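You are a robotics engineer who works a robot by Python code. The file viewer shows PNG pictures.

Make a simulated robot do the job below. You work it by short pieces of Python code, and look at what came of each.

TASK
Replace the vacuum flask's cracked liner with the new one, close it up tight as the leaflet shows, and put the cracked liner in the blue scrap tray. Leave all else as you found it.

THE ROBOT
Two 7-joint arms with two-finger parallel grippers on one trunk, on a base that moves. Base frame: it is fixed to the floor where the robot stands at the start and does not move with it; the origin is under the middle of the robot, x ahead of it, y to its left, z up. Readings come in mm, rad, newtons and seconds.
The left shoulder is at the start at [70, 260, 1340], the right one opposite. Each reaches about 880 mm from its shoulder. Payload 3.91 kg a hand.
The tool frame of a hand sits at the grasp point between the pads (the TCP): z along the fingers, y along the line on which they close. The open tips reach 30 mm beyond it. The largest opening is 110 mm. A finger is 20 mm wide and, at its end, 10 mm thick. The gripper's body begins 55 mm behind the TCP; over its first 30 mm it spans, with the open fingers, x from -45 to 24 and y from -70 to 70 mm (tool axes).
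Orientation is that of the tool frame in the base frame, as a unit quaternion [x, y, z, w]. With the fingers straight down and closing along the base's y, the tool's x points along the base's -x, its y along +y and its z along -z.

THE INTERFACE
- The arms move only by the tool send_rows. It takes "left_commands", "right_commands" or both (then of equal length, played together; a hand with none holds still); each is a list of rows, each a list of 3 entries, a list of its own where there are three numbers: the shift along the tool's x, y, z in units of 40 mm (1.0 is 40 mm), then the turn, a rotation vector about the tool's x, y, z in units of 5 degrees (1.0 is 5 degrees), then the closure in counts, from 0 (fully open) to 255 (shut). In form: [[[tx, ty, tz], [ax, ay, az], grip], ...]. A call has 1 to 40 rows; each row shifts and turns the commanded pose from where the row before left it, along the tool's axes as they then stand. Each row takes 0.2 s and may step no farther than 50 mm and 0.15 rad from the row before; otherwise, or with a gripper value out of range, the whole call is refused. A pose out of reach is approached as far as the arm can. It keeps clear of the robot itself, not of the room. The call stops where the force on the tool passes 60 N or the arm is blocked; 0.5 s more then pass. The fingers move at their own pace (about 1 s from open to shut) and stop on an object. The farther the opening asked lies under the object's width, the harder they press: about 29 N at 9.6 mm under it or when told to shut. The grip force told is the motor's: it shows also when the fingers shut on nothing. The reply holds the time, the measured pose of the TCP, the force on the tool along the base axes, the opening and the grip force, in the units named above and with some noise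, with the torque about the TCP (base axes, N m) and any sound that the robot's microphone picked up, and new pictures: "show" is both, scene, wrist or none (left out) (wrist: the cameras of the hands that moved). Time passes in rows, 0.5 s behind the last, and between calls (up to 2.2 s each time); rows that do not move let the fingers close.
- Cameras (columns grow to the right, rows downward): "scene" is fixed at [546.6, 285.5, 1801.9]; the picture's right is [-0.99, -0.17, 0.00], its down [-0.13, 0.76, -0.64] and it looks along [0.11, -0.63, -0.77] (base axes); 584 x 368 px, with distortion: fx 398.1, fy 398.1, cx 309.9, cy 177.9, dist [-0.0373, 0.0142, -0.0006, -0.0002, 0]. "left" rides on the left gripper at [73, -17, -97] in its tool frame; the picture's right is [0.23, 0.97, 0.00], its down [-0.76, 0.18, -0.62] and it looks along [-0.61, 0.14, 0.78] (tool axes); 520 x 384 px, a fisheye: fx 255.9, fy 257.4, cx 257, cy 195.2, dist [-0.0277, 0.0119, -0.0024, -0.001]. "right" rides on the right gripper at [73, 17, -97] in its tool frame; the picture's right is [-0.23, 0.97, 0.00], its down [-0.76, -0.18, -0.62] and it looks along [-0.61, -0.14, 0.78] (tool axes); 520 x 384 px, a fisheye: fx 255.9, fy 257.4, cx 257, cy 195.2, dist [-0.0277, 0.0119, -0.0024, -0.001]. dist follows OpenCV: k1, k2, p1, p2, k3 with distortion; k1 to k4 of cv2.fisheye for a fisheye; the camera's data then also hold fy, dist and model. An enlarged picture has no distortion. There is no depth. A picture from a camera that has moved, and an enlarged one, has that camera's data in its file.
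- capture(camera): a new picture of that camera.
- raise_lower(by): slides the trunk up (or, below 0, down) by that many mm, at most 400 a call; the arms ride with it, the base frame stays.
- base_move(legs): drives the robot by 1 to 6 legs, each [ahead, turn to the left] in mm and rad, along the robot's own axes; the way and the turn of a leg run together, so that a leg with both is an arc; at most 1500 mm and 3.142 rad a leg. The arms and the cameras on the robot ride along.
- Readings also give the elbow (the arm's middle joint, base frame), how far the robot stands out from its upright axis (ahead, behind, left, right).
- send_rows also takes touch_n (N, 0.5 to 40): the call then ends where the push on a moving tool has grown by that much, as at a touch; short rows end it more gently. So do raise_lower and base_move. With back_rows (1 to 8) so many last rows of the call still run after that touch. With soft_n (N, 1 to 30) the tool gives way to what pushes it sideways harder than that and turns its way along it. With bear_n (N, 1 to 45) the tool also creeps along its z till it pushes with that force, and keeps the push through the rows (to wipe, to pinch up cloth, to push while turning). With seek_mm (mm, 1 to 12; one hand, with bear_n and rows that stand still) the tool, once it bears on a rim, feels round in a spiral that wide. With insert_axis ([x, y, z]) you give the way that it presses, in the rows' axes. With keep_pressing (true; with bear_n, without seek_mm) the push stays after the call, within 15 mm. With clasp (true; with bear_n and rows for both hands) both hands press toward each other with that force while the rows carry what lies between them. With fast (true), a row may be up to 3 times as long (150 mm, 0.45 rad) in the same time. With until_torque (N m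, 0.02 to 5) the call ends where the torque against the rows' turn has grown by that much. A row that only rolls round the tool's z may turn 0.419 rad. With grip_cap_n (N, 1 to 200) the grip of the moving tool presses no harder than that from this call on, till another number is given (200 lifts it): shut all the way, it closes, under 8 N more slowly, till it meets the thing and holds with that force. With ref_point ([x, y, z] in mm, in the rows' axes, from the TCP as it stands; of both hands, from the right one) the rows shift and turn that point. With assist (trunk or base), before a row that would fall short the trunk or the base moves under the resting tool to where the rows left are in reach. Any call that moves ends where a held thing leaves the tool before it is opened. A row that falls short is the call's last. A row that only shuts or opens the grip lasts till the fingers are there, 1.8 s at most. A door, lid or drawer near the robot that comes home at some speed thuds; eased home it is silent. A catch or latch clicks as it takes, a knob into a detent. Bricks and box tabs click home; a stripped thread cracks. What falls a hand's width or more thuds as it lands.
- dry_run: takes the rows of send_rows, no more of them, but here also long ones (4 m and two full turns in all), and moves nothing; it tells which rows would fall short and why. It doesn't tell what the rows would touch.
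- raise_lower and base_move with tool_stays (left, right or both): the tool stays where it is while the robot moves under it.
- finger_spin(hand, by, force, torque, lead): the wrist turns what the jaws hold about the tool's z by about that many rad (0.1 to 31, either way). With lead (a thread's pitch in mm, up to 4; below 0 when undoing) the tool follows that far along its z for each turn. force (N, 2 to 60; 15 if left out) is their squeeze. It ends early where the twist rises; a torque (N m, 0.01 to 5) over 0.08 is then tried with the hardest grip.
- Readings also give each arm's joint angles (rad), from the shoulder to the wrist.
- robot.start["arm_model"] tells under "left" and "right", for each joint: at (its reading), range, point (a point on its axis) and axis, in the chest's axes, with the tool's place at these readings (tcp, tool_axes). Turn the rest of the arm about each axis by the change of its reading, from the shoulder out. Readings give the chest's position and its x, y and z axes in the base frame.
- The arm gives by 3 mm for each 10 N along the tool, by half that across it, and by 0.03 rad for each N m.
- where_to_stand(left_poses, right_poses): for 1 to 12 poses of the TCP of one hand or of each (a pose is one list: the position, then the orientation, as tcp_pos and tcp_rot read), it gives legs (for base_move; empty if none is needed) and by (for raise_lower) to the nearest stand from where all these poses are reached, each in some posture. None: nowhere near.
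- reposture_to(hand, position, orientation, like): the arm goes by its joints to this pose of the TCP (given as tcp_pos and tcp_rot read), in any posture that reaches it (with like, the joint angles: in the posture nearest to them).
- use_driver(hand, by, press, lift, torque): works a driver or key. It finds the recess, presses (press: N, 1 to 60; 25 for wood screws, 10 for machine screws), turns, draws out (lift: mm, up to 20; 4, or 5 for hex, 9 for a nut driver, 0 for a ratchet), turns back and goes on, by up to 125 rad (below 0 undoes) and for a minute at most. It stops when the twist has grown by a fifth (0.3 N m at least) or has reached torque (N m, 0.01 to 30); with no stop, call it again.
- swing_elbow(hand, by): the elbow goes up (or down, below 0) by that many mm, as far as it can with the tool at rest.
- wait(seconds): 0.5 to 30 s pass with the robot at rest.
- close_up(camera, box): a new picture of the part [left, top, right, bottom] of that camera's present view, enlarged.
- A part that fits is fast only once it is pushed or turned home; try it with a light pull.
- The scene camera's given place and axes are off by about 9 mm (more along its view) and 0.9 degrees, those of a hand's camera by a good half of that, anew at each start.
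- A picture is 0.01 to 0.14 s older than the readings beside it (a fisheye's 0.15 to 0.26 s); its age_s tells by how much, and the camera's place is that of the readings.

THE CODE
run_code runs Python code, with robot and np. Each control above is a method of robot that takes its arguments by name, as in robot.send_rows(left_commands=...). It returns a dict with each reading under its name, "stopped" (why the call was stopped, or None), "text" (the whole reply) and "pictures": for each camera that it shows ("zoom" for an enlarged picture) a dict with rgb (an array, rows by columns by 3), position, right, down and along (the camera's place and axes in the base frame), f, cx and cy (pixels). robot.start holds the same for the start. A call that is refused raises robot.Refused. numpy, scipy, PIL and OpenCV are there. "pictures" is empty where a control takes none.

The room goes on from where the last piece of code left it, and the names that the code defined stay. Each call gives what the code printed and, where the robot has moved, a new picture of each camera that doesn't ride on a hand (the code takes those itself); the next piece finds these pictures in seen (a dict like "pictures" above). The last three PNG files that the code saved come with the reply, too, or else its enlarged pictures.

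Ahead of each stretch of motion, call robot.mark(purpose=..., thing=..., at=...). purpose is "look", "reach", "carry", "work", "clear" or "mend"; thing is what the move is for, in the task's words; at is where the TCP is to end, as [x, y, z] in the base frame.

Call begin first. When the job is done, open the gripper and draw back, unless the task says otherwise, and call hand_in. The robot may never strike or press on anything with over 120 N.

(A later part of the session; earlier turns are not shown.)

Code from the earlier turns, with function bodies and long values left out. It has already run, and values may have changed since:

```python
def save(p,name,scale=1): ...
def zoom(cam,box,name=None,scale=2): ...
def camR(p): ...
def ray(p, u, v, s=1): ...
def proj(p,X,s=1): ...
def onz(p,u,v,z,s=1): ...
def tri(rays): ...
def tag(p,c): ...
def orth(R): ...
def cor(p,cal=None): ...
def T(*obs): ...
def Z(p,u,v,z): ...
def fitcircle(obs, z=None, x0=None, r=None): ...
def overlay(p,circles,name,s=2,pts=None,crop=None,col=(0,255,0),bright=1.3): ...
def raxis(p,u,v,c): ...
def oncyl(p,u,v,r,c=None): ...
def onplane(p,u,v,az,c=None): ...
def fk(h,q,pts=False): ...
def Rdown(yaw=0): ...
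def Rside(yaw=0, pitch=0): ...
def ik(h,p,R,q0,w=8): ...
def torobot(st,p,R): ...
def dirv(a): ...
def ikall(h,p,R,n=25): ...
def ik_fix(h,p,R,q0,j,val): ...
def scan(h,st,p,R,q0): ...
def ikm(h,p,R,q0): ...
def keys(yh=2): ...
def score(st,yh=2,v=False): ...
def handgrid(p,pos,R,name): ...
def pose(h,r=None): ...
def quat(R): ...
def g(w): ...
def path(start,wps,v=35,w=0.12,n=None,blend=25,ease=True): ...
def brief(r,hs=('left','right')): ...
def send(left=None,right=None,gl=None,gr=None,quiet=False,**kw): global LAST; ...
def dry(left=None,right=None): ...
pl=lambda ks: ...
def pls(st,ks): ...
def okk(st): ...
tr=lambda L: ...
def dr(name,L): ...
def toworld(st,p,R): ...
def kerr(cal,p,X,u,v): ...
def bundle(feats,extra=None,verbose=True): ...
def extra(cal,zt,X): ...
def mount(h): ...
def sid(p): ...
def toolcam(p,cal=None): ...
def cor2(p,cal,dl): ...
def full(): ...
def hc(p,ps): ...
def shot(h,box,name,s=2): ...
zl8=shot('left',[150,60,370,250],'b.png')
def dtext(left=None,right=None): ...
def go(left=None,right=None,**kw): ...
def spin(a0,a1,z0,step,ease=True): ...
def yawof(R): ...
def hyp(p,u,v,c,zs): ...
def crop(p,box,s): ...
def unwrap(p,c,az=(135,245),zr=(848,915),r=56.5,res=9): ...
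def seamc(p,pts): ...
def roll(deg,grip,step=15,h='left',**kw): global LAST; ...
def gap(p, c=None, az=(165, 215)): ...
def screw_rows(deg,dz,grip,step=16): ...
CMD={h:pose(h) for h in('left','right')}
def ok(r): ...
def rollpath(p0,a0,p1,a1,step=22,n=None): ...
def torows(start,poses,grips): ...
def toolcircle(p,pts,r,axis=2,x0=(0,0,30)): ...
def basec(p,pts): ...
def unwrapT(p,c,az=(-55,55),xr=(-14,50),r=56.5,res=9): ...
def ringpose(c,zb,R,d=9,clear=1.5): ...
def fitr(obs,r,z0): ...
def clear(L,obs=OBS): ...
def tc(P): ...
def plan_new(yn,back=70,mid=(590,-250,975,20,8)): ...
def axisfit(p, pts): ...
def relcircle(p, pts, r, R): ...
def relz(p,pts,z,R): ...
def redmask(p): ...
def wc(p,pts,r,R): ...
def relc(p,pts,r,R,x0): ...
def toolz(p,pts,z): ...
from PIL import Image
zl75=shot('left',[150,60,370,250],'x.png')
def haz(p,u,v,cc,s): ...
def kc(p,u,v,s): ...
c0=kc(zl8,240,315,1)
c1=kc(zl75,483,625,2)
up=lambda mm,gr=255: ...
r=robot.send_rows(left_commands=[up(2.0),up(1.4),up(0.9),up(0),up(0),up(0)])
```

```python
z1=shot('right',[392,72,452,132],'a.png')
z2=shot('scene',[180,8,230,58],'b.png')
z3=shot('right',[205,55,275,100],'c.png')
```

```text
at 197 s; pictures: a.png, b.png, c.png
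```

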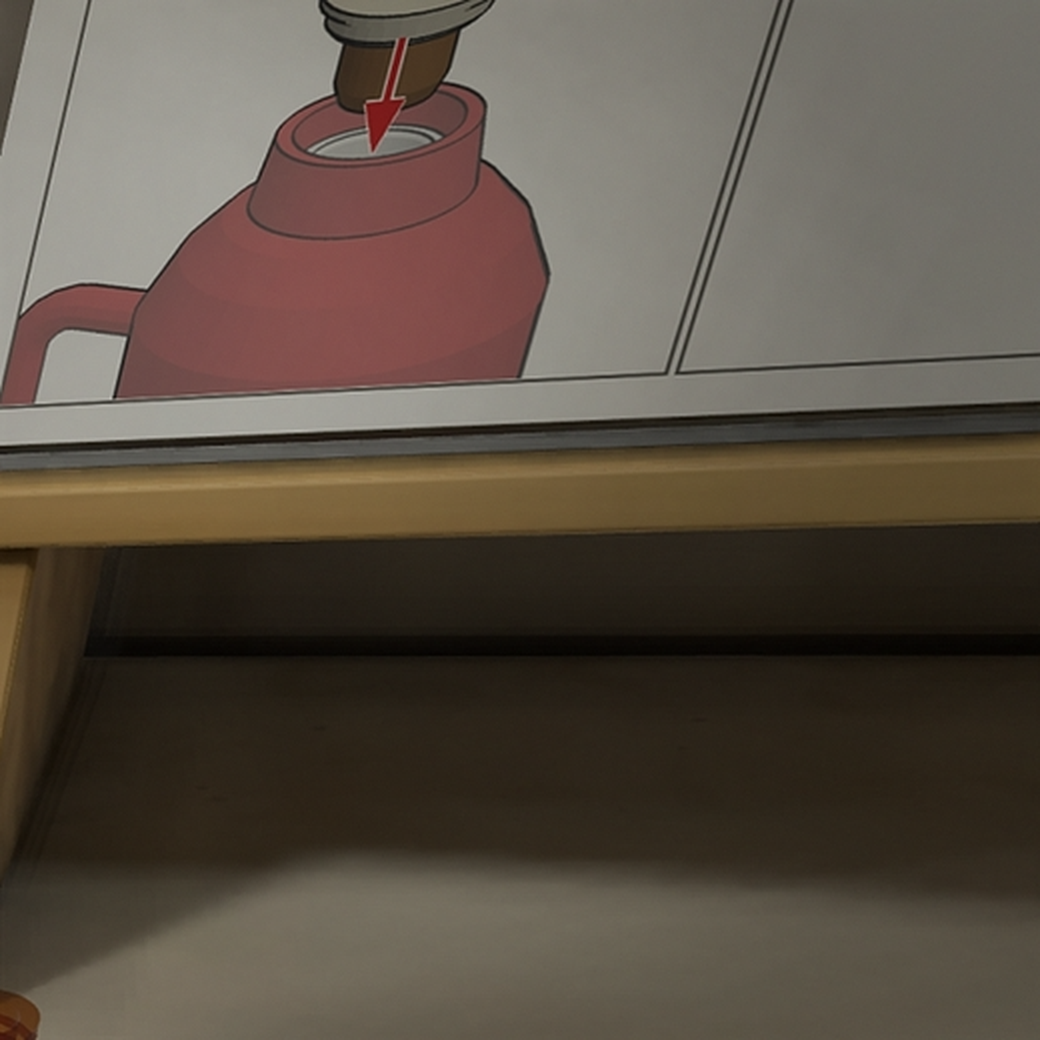

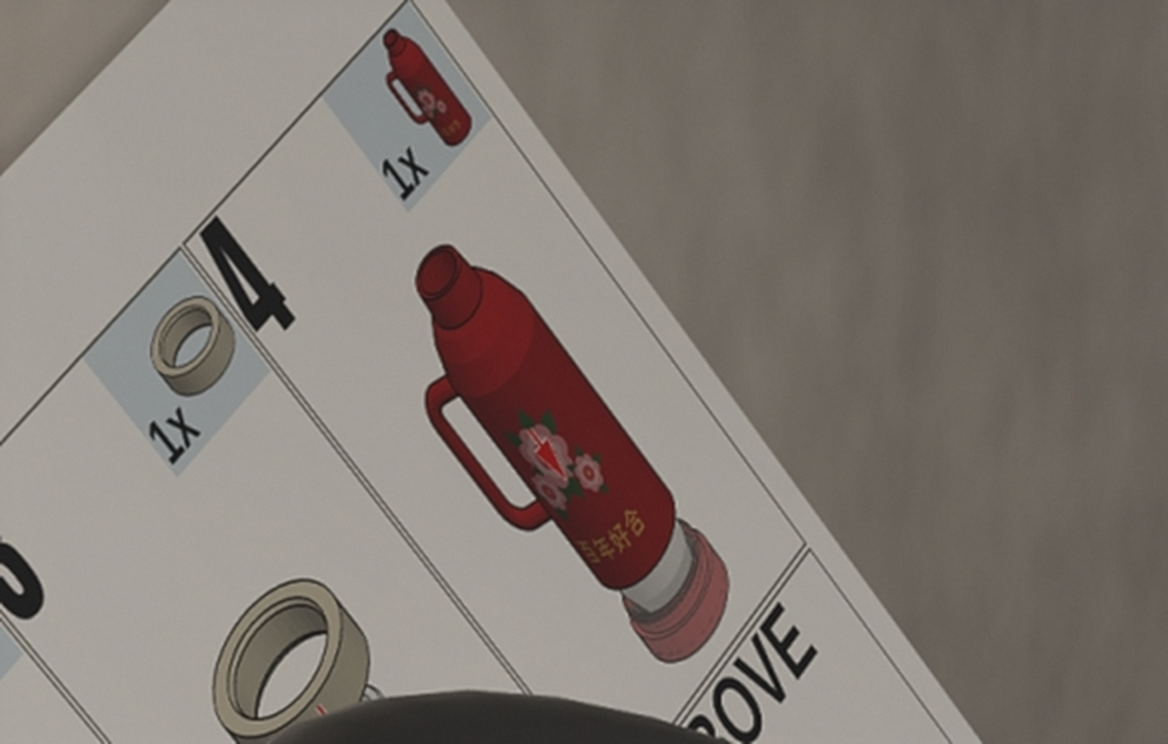

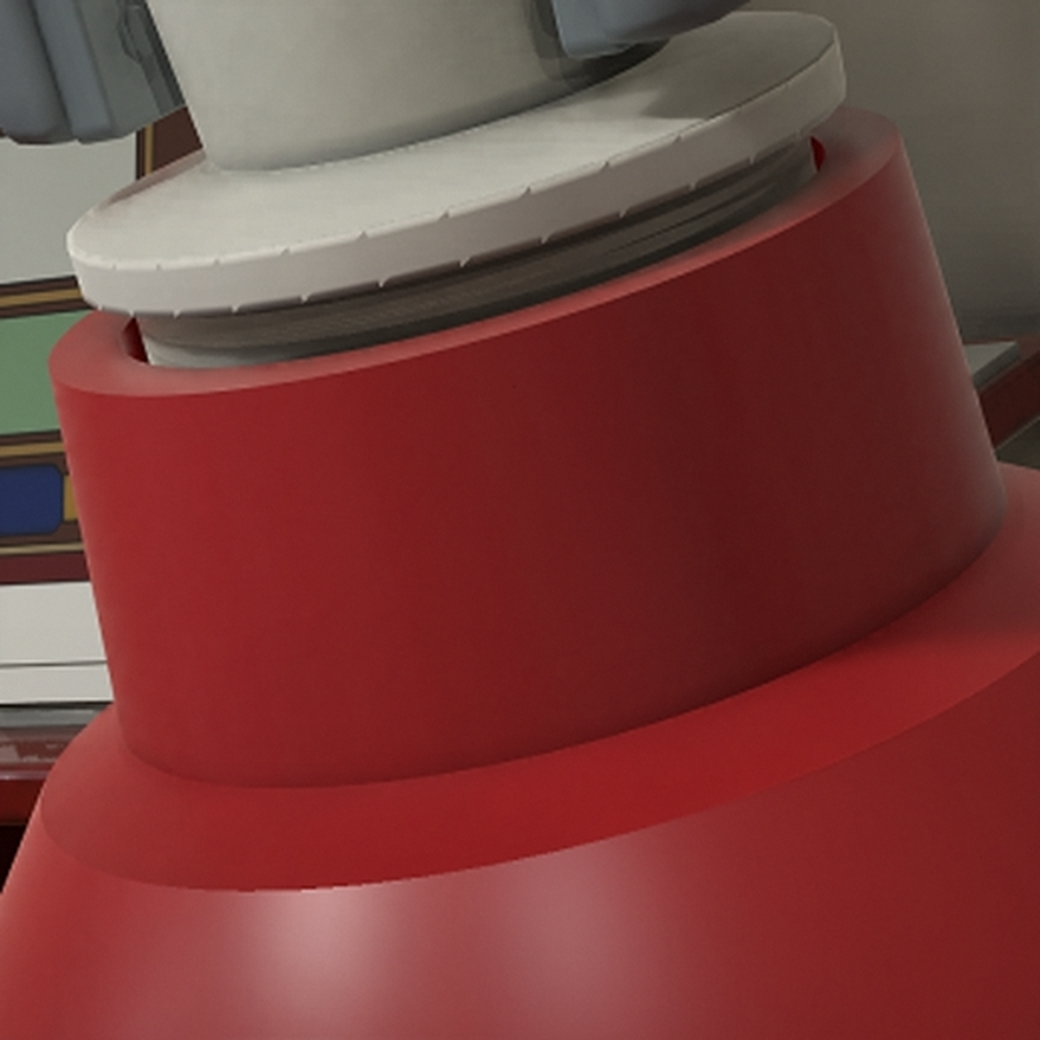

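```python
robot.mark(purpose='work',thing='press the stopper home',at=[683,-253,1130])
r=robot.send_rows(left_commands=[up(-1.5)]*10,touch_n=28); LAST=r; CMD['left']=pose('left'); brief(r,['left'])
zr78=shot('right',[205,55,275,100],'a.png')
```

```text
t 199.5 stopped stopped in row 10 (left hand): the force on the tool changed by as much as was asked; the commanded pose now lies on the row's line, as far along as the tool got
  left [ 682.3 -253.1 1130.2] F [-0.9, -0.7, 1.5] M [-0.02, -0.04, -0.01] w 31.5 gf 28.8 q [ 2.03  0.08 -2.04  1.82 -1.04  0.34 -2.57]
  > left joints allow a turn about the tool's z of: [0.524, -5.585]
  > stopped in row 10 (left hand): the force on the tool changed by as much as was asked; the commanded pose now lies on the row's line, as far along as the tool got
at 199 s; pictures: scene, a.png
```

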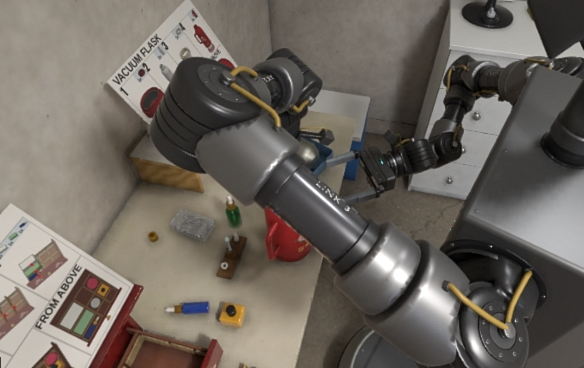

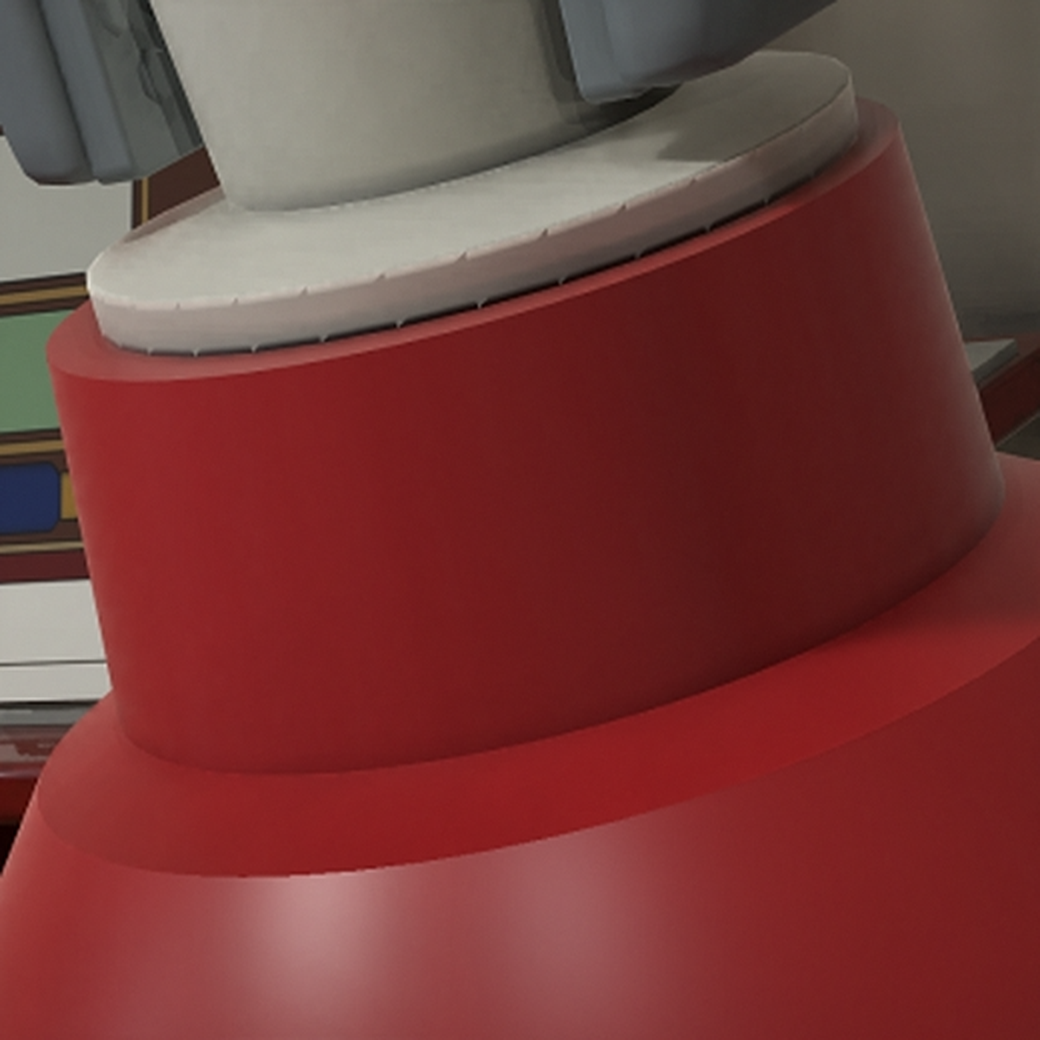

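```python
p0,R0=CMD['left']
PL=[(p0,R0)]+path((p0,R0),[(p0+[0,0,75],R0),(np.array([640.,-40,1230]),Rdown(15))],v=35,blend=35)
GL=[g(62)]*4+[0]*(len(PL)-4)
robot.mark(purpose='clear',thing='stopper and flask',at=[640,-40,1230])
r=ok(go(left=PL,gl=GL))
zr79=shot('right',[205,55,275,100],'a.png')
zs79=shot('scene',[200,105,360,275],'b.png')
zr80=shot('right',[130,20,400,260],'c.png')
```

```text
t 202.8 stopped None
  left [ 638.4  -38.1 1230.6] F [-0.6, 0.0, -0.4] M [0.0, 0.0, 0.01] w 110.0 gf 0.1 q [ 2.37  0.63 -1.93  2.49 -1.14  0.48 -2.17]
  > left joints allow a turn about the tool's z of: [0.873, -5.236]
at 203 s; pictures: scene, a.png, b.png, c.png
```

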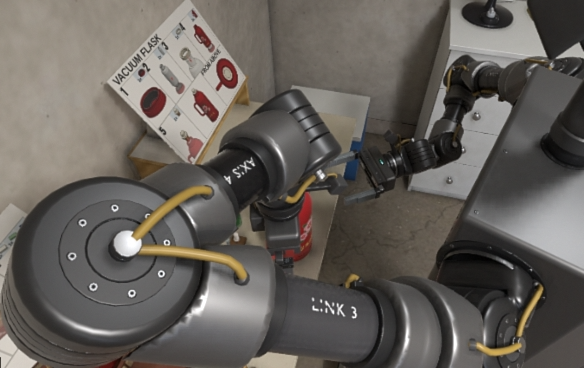

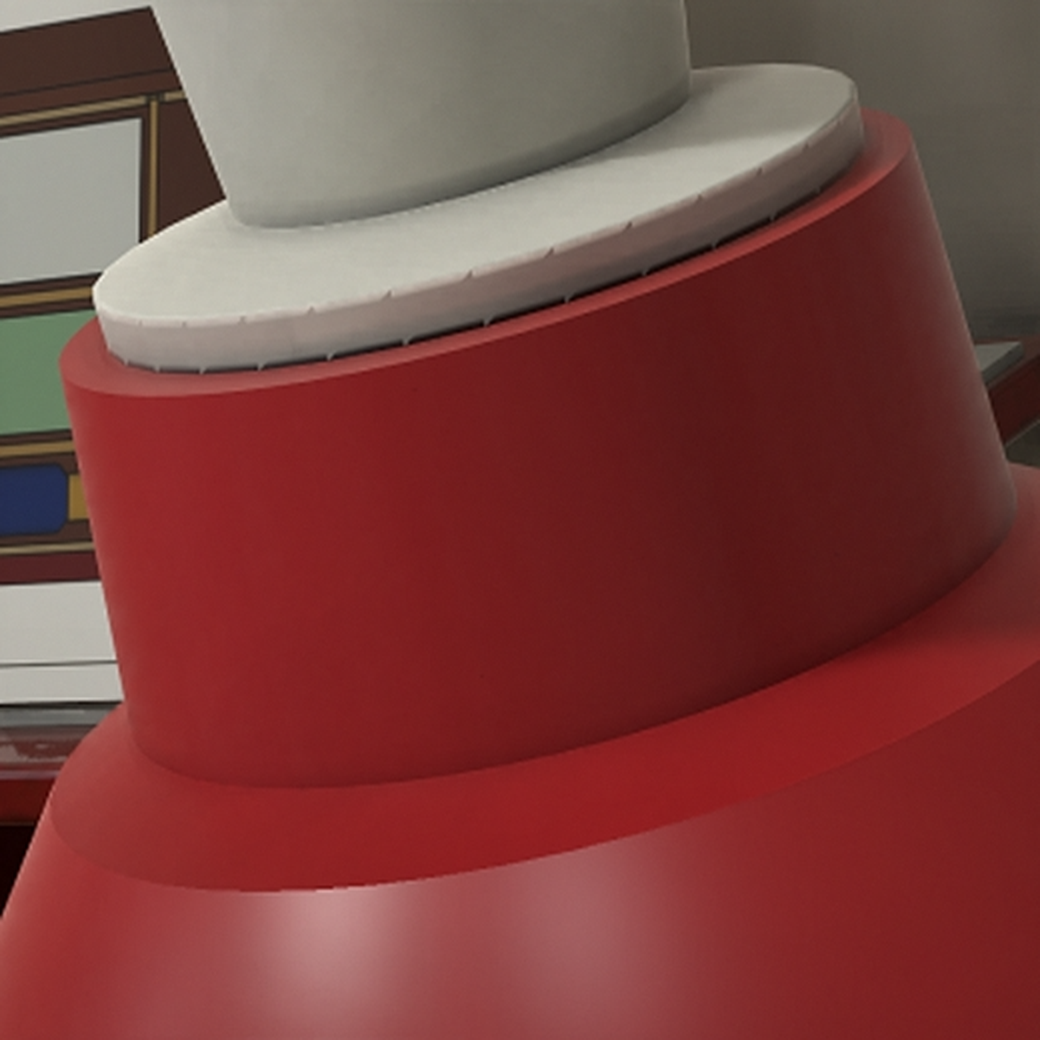

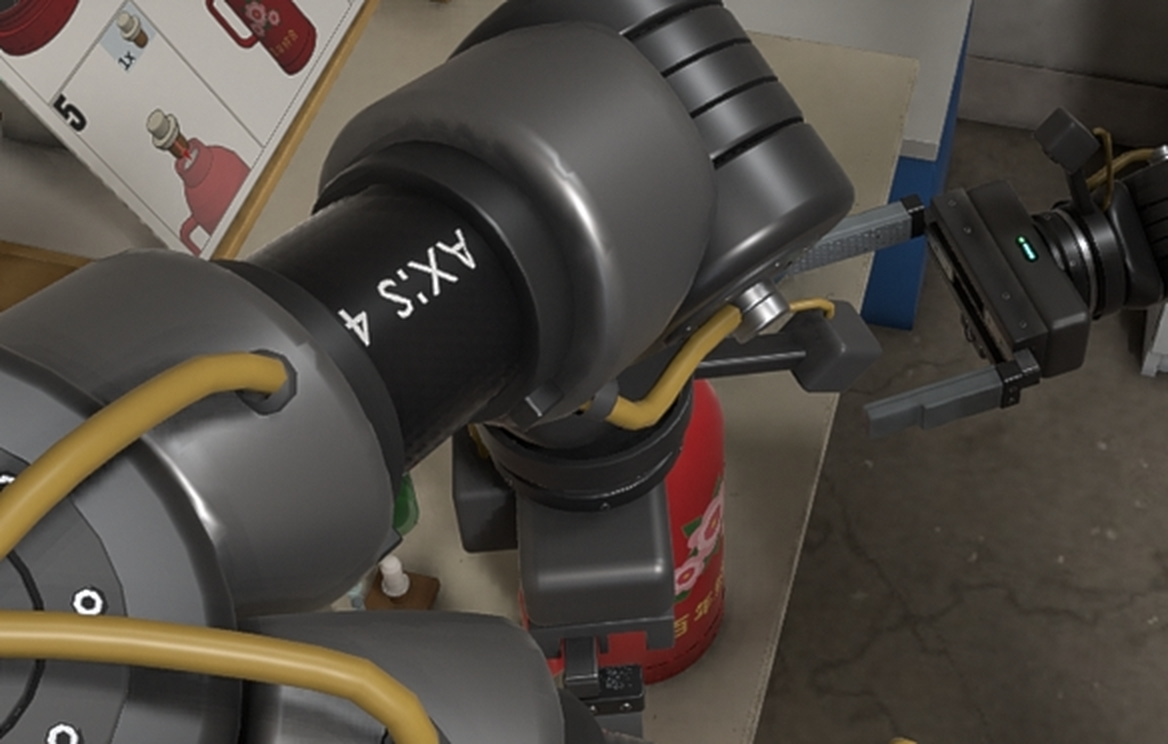

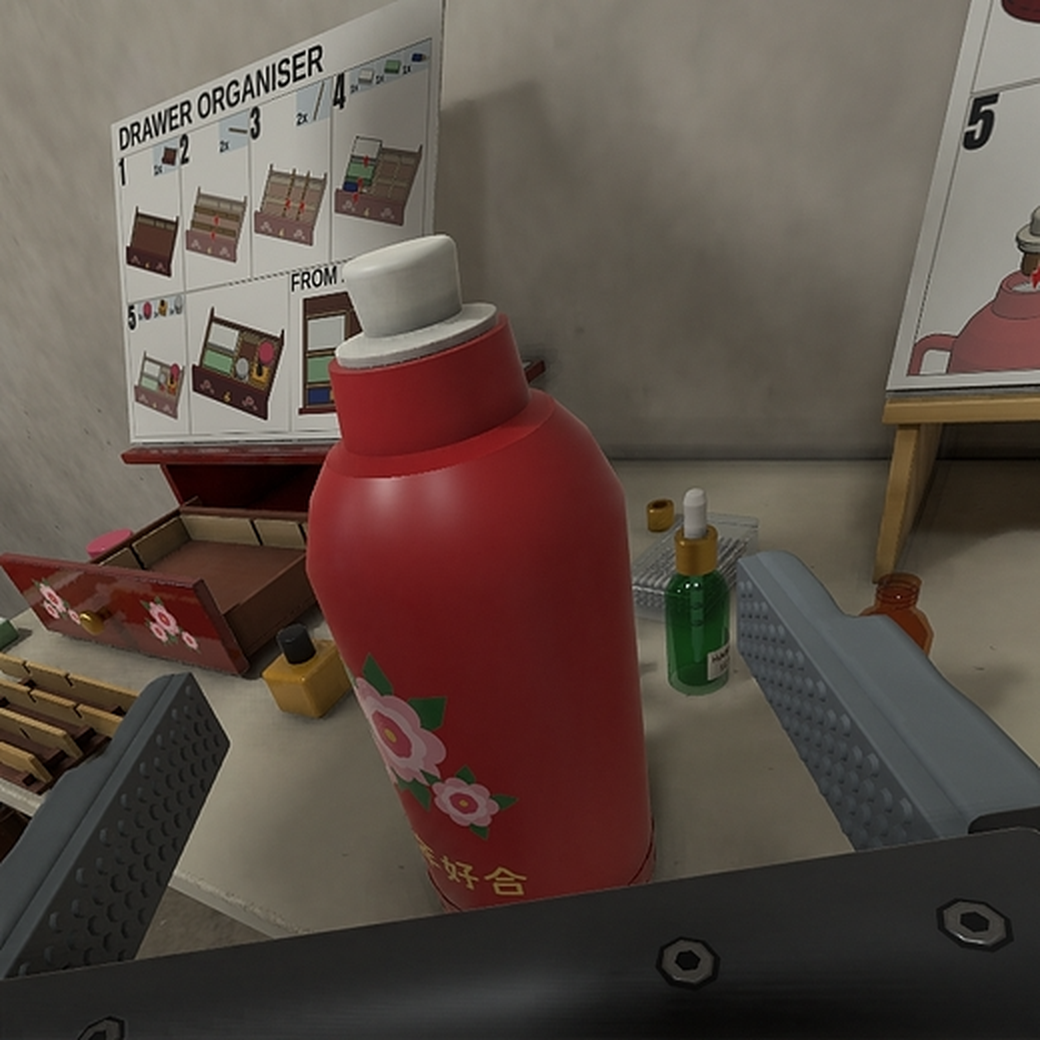

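```python
zlF=shot('left',[20,0,400,300],'a.png')
zlG=shot('left',[0,60,200,260],'b.png')
Image.fromarray(robot.start['pictures']['scene']['rgb']).resize((1168,736),Image.LANCZOS).save('c.png')
```

```text
at 203 s; pictures: a.png, b.png, c.png
```

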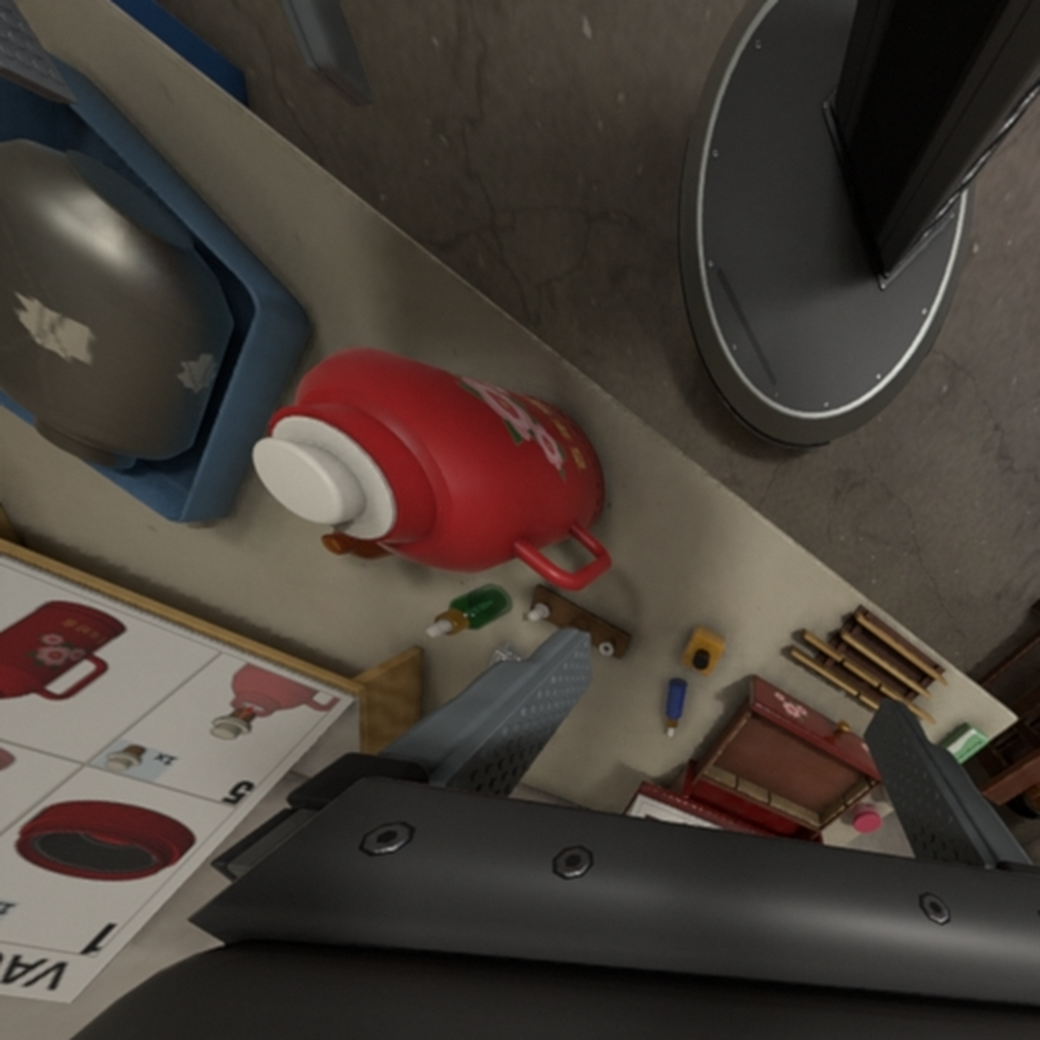

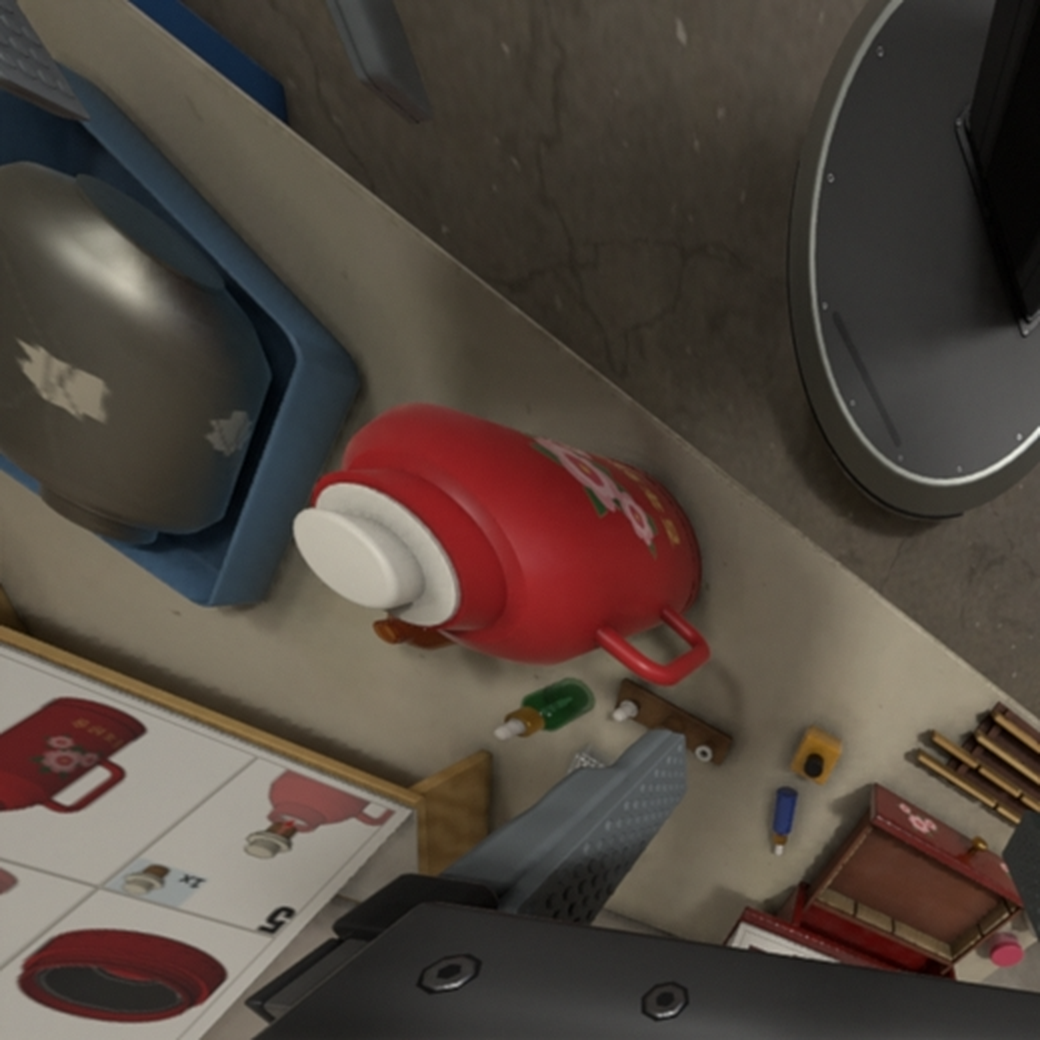

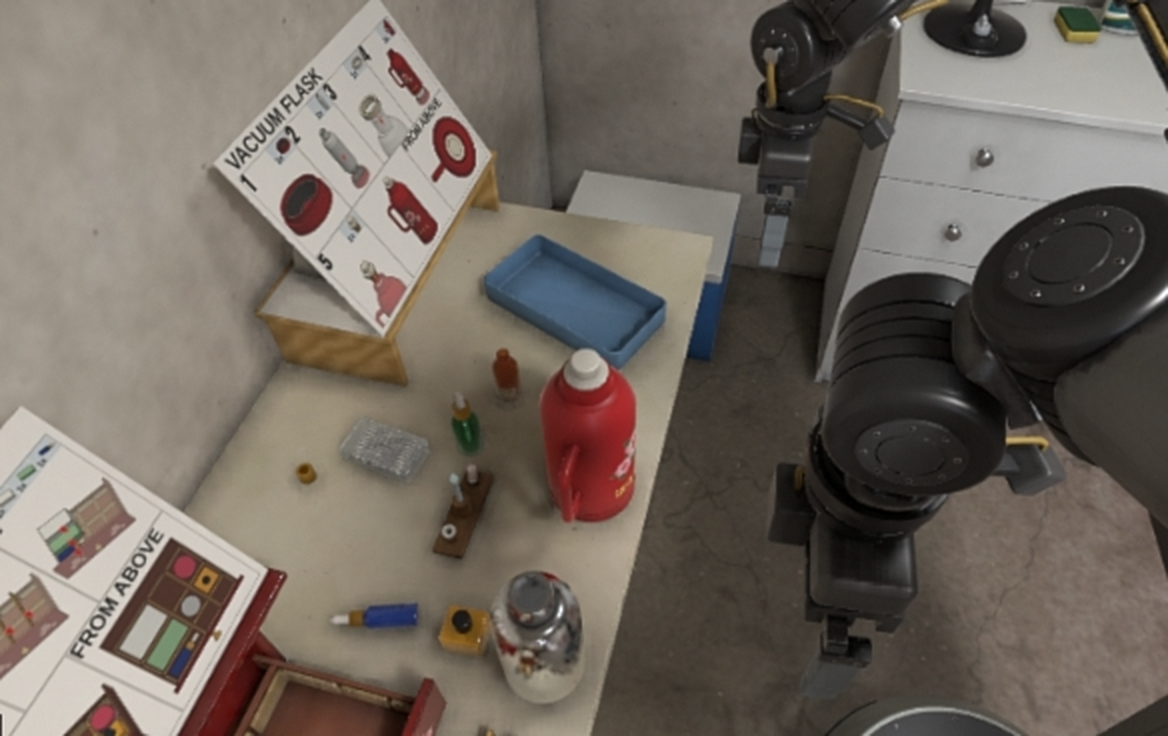

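Request:
hand_in()

```text
Handed in.
```

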